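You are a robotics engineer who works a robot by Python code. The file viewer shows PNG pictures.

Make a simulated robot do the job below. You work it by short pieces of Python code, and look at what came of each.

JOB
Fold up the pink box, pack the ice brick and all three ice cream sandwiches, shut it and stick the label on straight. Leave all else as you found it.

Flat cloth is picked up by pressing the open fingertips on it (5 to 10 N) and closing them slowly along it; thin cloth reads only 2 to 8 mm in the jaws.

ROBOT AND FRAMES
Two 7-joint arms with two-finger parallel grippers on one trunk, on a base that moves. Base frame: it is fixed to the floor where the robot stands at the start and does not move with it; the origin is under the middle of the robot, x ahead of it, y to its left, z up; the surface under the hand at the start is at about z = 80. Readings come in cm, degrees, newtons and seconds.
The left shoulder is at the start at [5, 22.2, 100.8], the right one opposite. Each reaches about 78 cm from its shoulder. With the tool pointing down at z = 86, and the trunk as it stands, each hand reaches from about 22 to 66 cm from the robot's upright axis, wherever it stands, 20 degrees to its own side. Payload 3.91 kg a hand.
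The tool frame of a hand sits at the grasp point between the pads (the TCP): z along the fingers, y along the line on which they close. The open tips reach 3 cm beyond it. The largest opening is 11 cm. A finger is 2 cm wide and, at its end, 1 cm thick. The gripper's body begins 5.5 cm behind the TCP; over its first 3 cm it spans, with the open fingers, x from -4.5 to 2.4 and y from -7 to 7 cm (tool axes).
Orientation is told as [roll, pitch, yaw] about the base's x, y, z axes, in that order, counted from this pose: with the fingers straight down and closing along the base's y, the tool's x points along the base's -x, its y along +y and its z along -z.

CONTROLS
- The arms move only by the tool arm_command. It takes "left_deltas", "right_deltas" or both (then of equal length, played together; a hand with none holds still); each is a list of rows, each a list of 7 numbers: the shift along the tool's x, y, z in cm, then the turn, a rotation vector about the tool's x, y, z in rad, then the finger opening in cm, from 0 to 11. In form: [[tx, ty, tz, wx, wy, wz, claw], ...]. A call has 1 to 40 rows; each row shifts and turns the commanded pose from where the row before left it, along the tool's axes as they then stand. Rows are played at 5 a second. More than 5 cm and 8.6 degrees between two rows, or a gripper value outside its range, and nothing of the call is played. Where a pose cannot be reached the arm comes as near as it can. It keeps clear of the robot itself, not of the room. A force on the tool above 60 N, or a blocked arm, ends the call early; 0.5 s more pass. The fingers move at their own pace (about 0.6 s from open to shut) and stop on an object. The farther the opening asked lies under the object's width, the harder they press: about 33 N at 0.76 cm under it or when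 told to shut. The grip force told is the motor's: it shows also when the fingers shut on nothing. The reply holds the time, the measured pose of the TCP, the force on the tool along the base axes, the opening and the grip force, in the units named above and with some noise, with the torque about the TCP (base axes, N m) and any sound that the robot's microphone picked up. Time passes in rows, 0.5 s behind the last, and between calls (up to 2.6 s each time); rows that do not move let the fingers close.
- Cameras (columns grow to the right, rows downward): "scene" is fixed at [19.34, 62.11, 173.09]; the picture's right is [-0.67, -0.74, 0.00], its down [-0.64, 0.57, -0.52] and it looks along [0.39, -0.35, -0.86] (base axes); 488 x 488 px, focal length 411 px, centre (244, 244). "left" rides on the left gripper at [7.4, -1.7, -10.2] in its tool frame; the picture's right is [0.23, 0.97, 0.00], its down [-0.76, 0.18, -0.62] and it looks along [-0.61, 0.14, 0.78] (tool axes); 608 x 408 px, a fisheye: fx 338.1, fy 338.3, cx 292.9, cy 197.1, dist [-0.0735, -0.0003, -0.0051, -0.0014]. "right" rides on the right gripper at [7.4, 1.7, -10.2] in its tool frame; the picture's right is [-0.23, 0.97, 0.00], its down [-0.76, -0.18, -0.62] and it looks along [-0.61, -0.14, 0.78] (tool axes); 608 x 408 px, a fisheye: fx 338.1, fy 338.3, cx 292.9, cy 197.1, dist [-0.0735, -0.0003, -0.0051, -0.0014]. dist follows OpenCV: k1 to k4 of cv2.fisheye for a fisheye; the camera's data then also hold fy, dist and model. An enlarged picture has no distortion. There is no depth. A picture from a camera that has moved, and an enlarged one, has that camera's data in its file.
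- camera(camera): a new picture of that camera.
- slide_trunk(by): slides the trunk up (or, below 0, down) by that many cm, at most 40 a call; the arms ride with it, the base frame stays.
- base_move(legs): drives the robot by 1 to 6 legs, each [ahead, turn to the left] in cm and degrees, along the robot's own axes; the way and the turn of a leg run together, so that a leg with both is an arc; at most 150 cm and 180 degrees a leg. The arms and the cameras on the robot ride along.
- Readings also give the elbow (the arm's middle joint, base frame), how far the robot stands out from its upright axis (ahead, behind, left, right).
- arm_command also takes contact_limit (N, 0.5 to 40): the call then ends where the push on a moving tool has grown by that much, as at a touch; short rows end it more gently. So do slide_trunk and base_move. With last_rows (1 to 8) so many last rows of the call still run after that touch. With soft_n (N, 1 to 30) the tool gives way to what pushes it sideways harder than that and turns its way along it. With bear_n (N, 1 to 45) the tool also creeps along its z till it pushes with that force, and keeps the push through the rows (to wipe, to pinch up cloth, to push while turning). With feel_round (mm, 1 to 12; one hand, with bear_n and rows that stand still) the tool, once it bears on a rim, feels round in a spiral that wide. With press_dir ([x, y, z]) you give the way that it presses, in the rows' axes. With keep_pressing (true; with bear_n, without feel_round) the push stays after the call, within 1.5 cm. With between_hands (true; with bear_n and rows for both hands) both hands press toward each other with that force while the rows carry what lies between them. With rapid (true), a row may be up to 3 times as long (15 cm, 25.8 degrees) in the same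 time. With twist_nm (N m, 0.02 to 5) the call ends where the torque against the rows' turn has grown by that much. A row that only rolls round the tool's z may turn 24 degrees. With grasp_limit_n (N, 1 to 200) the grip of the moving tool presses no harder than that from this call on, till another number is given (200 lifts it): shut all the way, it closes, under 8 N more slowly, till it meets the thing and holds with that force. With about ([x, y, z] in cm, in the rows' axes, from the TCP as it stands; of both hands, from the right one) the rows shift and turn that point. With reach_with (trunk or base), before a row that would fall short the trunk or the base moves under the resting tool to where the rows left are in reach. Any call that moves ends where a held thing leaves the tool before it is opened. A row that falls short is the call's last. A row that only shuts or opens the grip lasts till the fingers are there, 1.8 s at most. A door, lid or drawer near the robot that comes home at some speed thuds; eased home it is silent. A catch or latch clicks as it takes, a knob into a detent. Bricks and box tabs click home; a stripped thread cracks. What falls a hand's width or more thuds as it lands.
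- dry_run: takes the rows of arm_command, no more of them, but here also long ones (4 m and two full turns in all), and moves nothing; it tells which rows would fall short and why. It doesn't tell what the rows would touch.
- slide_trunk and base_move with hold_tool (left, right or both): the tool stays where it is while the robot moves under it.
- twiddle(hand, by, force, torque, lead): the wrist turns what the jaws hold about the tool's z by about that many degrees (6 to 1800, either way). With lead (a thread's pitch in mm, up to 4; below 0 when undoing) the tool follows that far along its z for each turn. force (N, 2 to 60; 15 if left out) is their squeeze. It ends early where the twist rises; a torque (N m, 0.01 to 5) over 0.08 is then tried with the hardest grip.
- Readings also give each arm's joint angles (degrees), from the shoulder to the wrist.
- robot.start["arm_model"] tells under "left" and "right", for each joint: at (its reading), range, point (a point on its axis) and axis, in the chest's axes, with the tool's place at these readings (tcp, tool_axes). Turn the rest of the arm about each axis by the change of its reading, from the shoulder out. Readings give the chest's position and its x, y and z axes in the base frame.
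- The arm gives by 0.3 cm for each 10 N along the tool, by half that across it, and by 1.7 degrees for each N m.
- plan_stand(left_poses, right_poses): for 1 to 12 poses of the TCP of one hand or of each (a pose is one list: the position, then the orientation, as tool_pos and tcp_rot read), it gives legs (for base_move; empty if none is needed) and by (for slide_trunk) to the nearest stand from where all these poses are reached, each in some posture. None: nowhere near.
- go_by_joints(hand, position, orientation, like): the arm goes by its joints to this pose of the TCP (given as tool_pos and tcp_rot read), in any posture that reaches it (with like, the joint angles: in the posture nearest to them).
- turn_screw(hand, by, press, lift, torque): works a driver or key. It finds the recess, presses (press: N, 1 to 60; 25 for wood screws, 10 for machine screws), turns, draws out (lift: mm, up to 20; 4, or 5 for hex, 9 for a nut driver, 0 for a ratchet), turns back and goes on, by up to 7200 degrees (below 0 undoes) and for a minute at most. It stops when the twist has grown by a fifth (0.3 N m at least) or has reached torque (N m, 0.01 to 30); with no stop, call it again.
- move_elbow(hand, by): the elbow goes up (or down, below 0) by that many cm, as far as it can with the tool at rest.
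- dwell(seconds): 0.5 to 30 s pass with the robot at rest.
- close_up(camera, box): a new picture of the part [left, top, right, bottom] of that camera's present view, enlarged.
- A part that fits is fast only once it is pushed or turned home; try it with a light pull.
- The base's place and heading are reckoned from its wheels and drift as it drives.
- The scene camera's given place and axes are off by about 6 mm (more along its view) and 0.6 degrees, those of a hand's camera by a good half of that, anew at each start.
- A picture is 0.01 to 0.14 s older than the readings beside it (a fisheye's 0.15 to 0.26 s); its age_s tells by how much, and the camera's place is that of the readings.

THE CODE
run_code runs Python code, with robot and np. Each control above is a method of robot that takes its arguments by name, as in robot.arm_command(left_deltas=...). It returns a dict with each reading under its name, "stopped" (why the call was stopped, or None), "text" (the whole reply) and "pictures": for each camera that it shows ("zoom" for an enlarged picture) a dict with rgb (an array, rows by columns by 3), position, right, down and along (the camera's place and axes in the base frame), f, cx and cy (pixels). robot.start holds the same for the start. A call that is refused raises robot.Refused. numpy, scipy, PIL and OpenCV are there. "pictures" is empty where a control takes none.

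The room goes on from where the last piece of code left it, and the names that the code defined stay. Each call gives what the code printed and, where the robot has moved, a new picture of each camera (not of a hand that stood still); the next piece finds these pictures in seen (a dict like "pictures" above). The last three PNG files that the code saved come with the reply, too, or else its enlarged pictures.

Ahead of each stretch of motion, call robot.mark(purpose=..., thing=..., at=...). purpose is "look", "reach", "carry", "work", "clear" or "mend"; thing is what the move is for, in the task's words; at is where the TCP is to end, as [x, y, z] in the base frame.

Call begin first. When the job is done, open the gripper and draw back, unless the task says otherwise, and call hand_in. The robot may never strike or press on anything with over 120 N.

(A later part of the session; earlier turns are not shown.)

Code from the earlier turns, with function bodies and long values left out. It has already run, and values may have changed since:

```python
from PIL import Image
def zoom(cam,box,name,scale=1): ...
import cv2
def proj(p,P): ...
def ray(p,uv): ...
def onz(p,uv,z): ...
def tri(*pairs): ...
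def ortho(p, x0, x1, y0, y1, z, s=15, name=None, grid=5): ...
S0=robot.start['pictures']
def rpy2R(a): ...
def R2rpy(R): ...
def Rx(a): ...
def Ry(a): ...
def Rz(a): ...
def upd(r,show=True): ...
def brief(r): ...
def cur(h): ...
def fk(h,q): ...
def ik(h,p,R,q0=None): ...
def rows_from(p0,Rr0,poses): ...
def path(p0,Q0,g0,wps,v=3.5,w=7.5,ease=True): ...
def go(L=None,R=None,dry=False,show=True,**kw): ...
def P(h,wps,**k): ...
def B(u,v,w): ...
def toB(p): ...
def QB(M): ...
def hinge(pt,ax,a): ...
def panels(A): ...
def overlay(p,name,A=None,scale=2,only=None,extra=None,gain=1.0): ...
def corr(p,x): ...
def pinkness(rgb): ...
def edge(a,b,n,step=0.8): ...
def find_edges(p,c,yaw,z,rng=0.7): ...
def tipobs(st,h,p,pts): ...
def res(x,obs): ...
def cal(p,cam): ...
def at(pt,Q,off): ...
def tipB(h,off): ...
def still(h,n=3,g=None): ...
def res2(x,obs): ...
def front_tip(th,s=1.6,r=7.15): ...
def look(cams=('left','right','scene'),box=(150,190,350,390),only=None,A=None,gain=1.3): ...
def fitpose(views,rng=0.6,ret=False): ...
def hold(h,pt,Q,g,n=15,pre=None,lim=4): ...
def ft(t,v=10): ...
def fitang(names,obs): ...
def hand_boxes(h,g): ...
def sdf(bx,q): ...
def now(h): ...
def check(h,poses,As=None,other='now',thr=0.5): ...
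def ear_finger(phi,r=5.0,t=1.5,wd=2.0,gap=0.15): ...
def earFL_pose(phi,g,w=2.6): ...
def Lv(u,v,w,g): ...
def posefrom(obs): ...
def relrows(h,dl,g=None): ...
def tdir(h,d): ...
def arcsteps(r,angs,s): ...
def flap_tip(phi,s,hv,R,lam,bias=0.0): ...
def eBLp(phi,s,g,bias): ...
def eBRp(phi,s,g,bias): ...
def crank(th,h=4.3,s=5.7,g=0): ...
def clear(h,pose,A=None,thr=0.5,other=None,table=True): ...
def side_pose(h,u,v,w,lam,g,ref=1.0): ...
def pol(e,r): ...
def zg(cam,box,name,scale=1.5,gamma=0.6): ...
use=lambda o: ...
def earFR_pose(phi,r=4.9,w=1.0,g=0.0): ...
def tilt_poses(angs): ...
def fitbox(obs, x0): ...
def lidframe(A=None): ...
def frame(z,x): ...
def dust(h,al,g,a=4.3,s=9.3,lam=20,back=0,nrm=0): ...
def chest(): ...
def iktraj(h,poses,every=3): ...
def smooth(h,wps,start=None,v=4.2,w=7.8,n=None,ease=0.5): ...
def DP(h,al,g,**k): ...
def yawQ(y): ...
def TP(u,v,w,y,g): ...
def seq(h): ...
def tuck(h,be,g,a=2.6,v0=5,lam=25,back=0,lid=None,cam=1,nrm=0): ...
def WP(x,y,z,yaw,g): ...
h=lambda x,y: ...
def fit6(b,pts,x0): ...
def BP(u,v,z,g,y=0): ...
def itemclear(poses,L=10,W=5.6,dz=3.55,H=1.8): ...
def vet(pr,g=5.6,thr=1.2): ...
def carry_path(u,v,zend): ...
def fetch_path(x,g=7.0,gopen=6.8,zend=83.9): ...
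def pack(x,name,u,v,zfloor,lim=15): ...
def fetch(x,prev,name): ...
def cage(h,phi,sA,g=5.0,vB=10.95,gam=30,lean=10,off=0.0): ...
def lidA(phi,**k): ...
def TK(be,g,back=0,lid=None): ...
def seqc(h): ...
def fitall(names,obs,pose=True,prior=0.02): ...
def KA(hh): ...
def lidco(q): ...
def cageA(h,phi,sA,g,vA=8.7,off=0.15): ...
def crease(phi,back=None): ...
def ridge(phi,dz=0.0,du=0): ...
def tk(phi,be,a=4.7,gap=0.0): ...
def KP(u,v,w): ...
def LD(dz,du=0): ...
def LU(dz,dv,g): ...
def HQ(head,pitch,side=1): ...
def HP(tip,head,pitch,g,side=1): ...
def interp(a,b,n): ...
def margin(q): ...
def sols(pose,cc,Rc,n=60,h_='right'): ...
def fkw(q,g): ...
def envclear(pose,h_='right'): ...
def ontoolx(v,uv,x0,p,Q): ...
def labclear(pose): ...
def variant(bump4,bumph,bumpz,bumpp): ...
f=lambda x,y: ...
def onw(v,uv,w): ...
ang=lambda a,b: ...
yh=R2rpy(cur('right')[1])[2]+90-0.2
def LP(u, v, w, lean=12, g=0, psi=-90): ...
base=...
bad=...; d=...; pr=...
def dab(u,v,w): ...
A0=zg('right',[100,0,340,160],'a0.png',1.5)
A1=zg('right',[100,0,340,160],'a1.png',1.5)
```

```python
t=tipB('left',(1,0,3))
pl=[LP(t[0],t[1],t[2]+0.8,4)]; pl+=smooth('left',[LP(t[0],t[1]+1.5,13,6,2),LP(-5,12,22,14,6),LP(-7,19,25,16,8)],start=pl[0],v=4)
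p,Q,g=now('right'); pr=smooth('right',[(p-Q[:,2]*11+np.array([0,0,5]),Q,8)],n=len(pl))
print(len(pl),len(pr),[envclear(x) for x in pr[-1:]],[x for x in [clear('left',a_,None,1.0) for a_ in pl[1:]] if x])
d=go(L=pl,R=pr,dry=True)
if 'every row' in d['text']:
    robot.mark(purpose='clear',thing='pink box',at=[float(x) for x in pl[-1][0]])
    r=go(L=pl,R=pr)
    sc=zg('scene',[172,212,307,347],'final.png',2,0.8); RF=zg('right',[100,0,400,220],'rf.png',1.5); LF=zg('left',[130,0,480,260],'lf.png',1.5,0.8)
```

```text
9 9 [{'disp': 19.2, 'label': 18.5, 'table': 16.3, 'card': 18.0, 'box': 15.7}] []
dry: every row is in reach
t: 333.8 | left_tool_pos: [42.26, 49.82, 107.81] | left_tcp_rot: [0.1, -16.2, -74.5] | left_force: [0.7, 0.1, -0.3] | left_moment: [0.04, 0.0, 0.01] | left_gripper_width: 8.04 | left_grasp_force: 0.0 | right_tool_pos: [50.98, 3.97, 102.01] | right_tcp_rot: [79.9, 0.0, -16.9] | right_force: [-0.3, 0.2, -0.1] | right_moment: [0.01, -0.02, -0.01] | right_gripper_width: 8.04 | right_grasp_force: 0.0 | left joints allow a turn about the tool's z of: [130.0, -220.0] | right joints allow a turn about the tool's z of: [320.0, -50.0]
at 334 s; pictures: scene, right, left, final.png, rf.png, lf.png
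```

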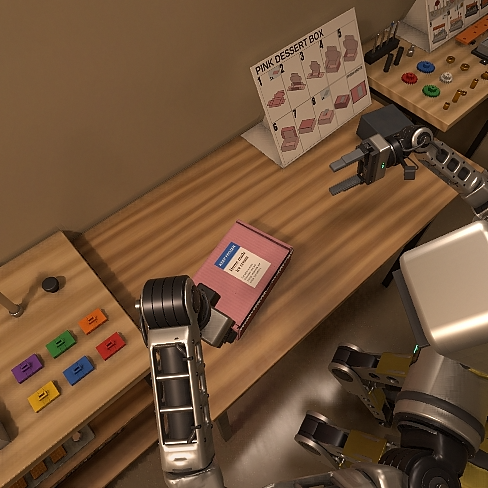

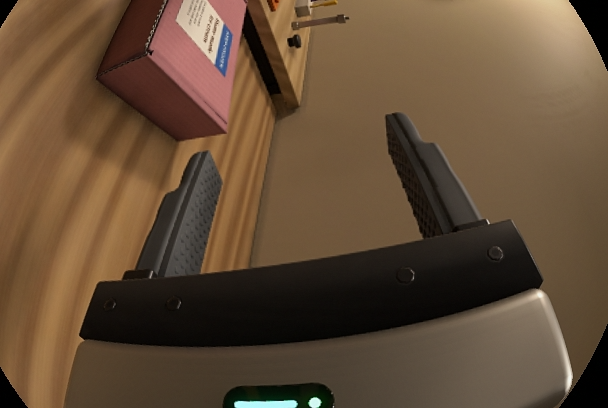

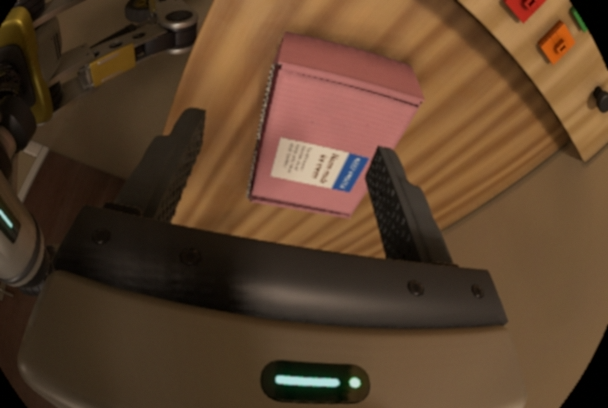

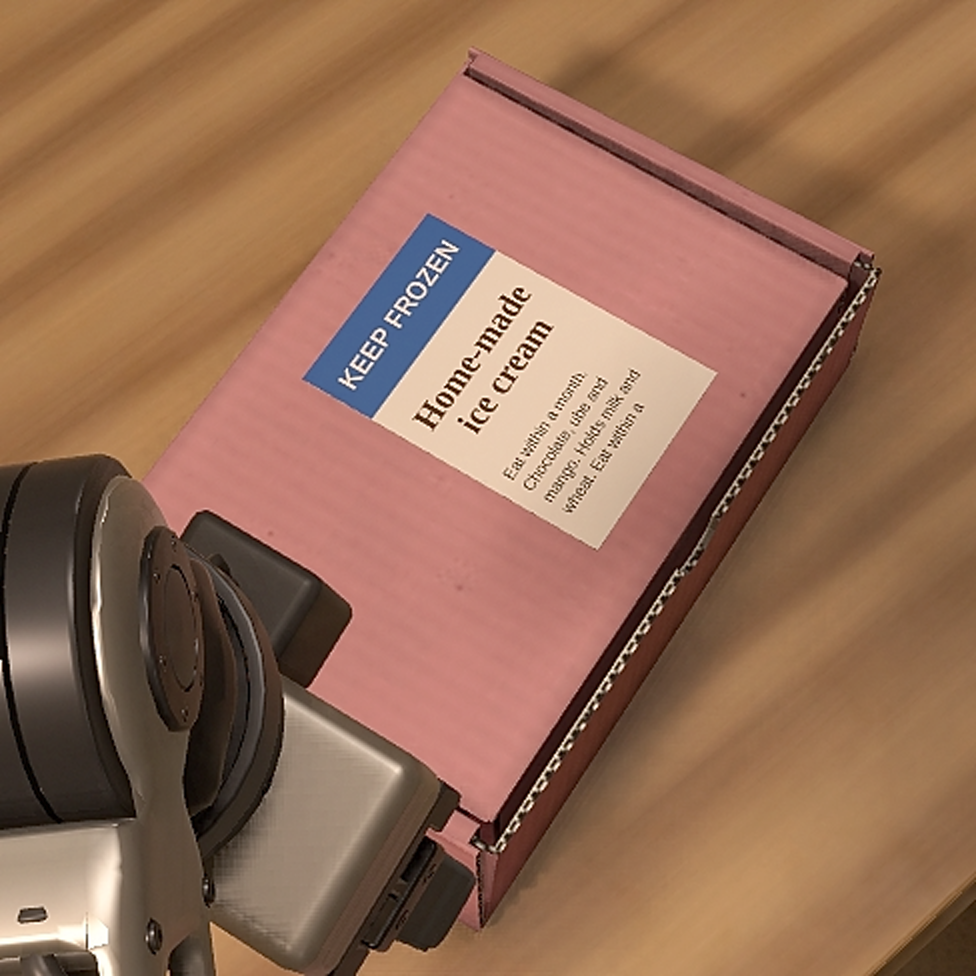

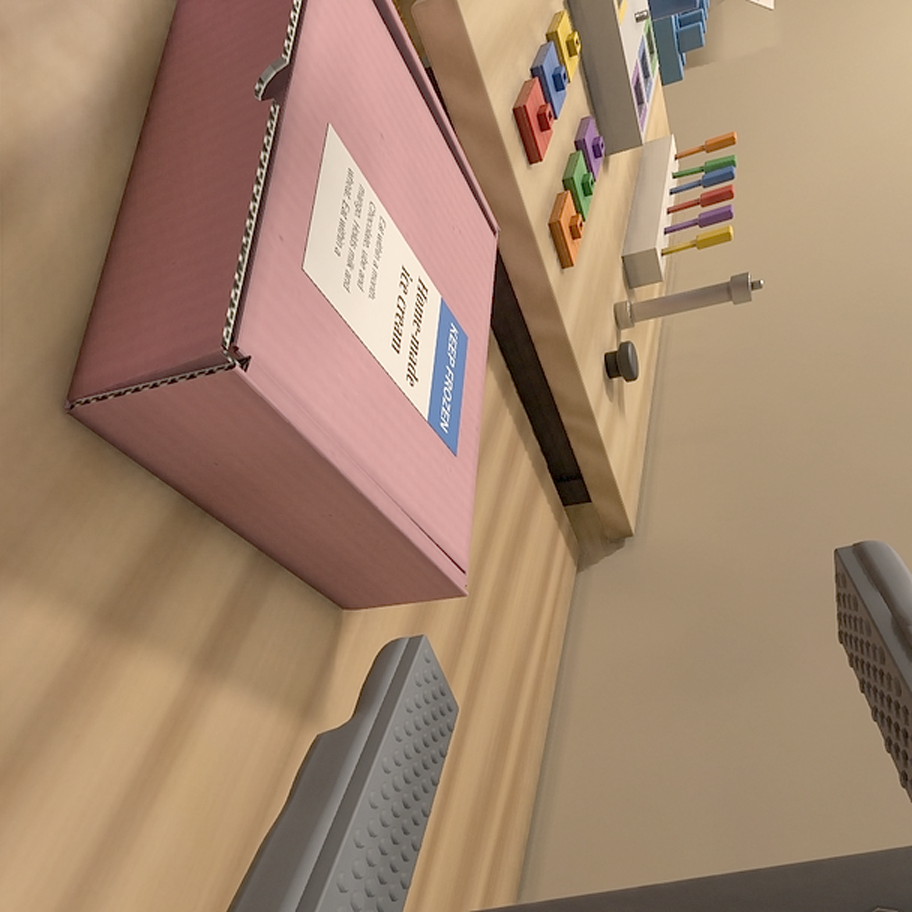

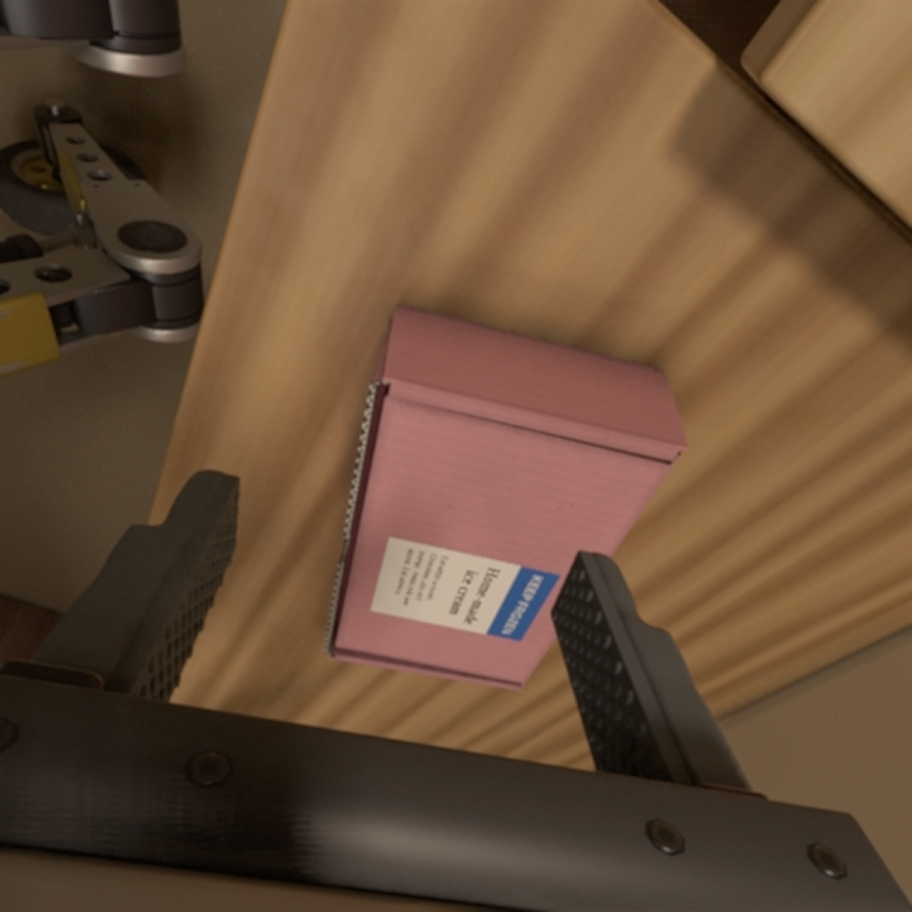

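```python
br=onw(sc,h(463,73),7.55); fr=onw(sc,h(847,278),7.15); fl=onw(sc,h(491,820),7.15)
cs=[onw(sc,h(597,550),7.22),onw(sc,h(717,372),7.22),onw(sc,h(303,379),7.52),onw(sc,h(429,212),7.52)]
cen=np.mean(cs,0); lidc=(br+fl)/2
print('label centre rel. to lid centre',(cen-lidc)[:2].round(2),'lid angle',ang(fr,fl)-90,ang(fr,br),'label angle',ang(cs[0],cs[2]),ang(cs[1],cs[3]))
r=upd(robot.dwell(seconds=6),False); print(r['text'].split('\n')[-1])
sc2=zg('scene',[172,212,307,347],'final.png',2,0.8)
nowp=robot.camera(camera='scene')['pictures']['scene']['rgb']
Image.fromarray(cv2.resize(np.hstack([S0['scene']['rgb'],nowp]),None,fx=1.5,fy=1.5,interpolation=cv2.INTER_CUBIC)).save('cmp.png')
print(np.abs(sc2['rgb'].astype(int)-sc['rgb']).mean())
```

```text
label centre rel. to lid centre [-0.06 -1.97] lid angle 0.8447390324392643 0.9113487047475867 label angle 0.5803142514075441 0.6481905799100849
chest axes: [[0.9511, 0.3089, 0.0], [-0.3089, 0.9511, 0.0], [0.0, 0.0, 1.0]]
1.8788492116814477
at 340 s; pictures: scene, final.png, cmp.png
```

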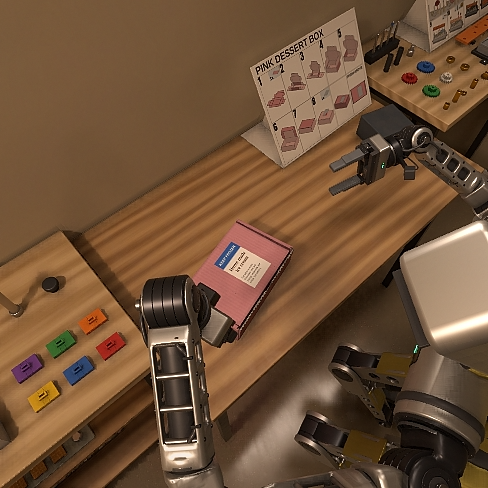

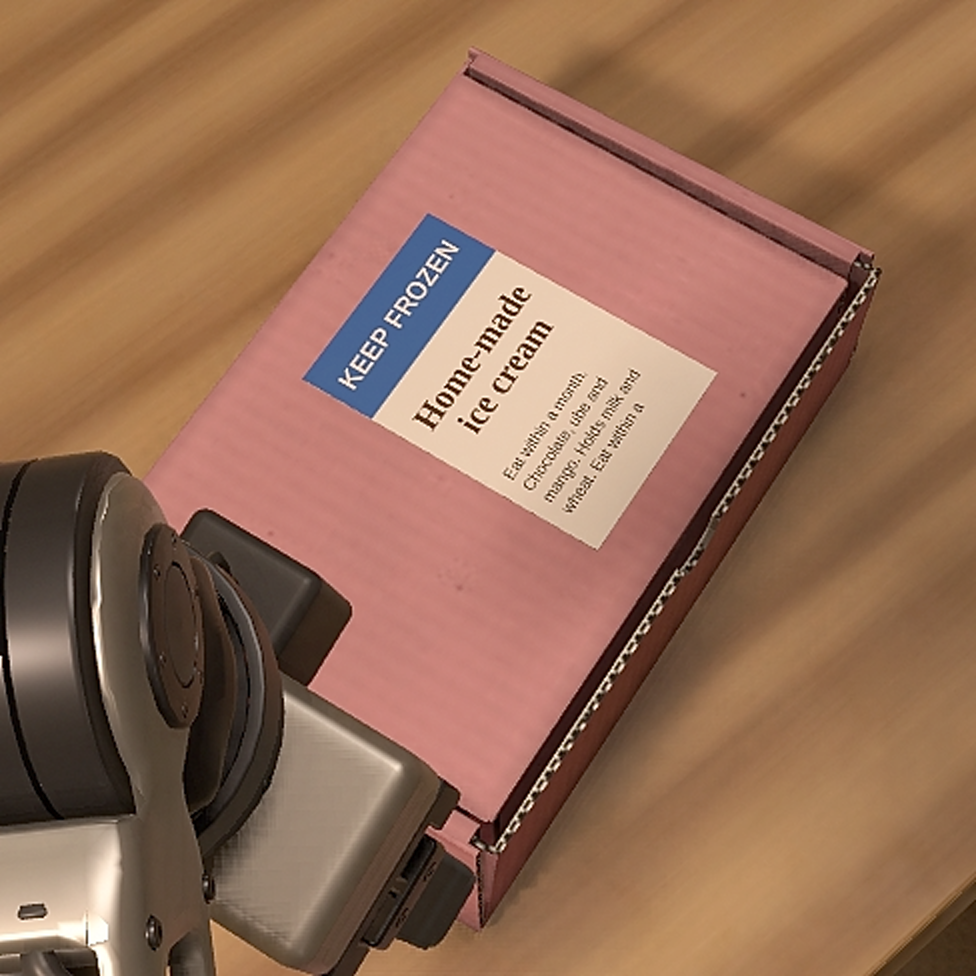

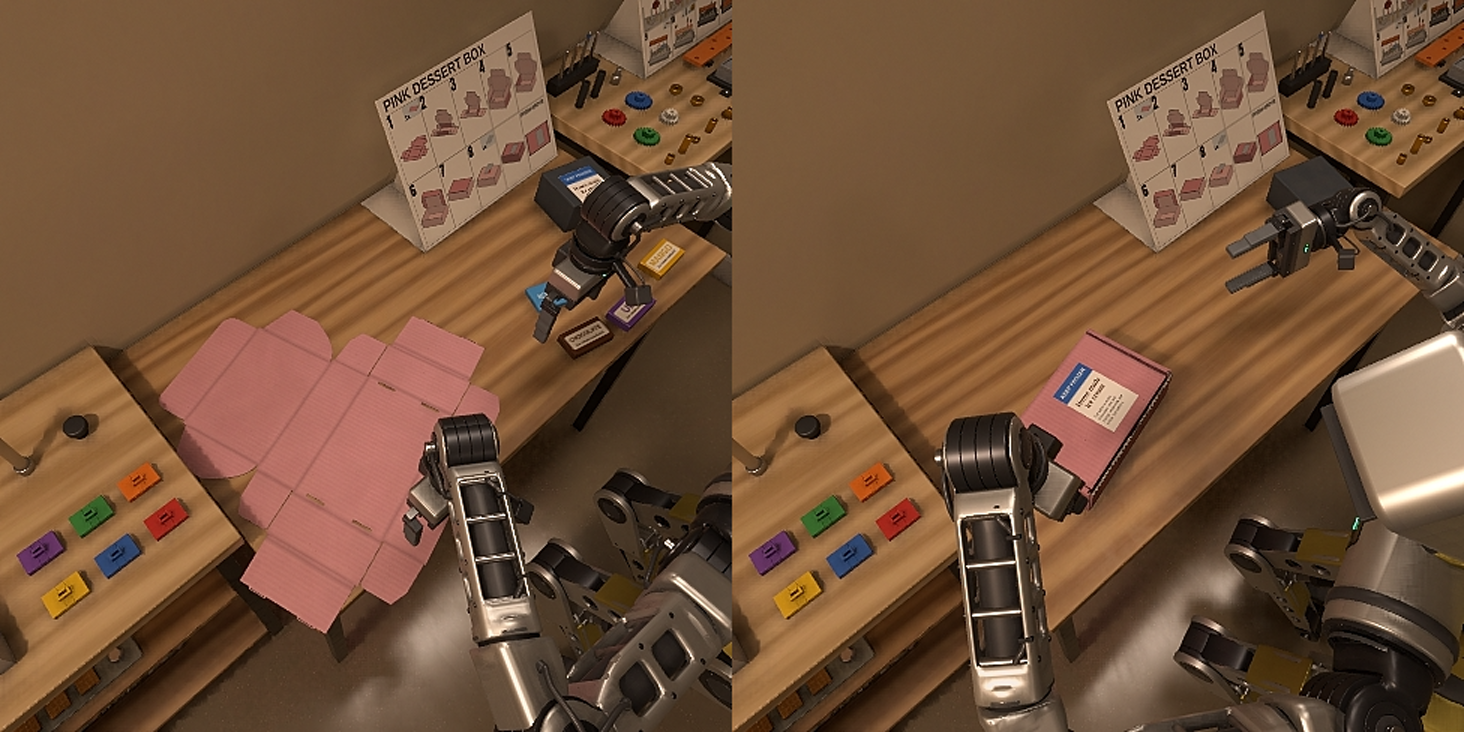

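Request:
hand_in()

```text
Handed in.
```

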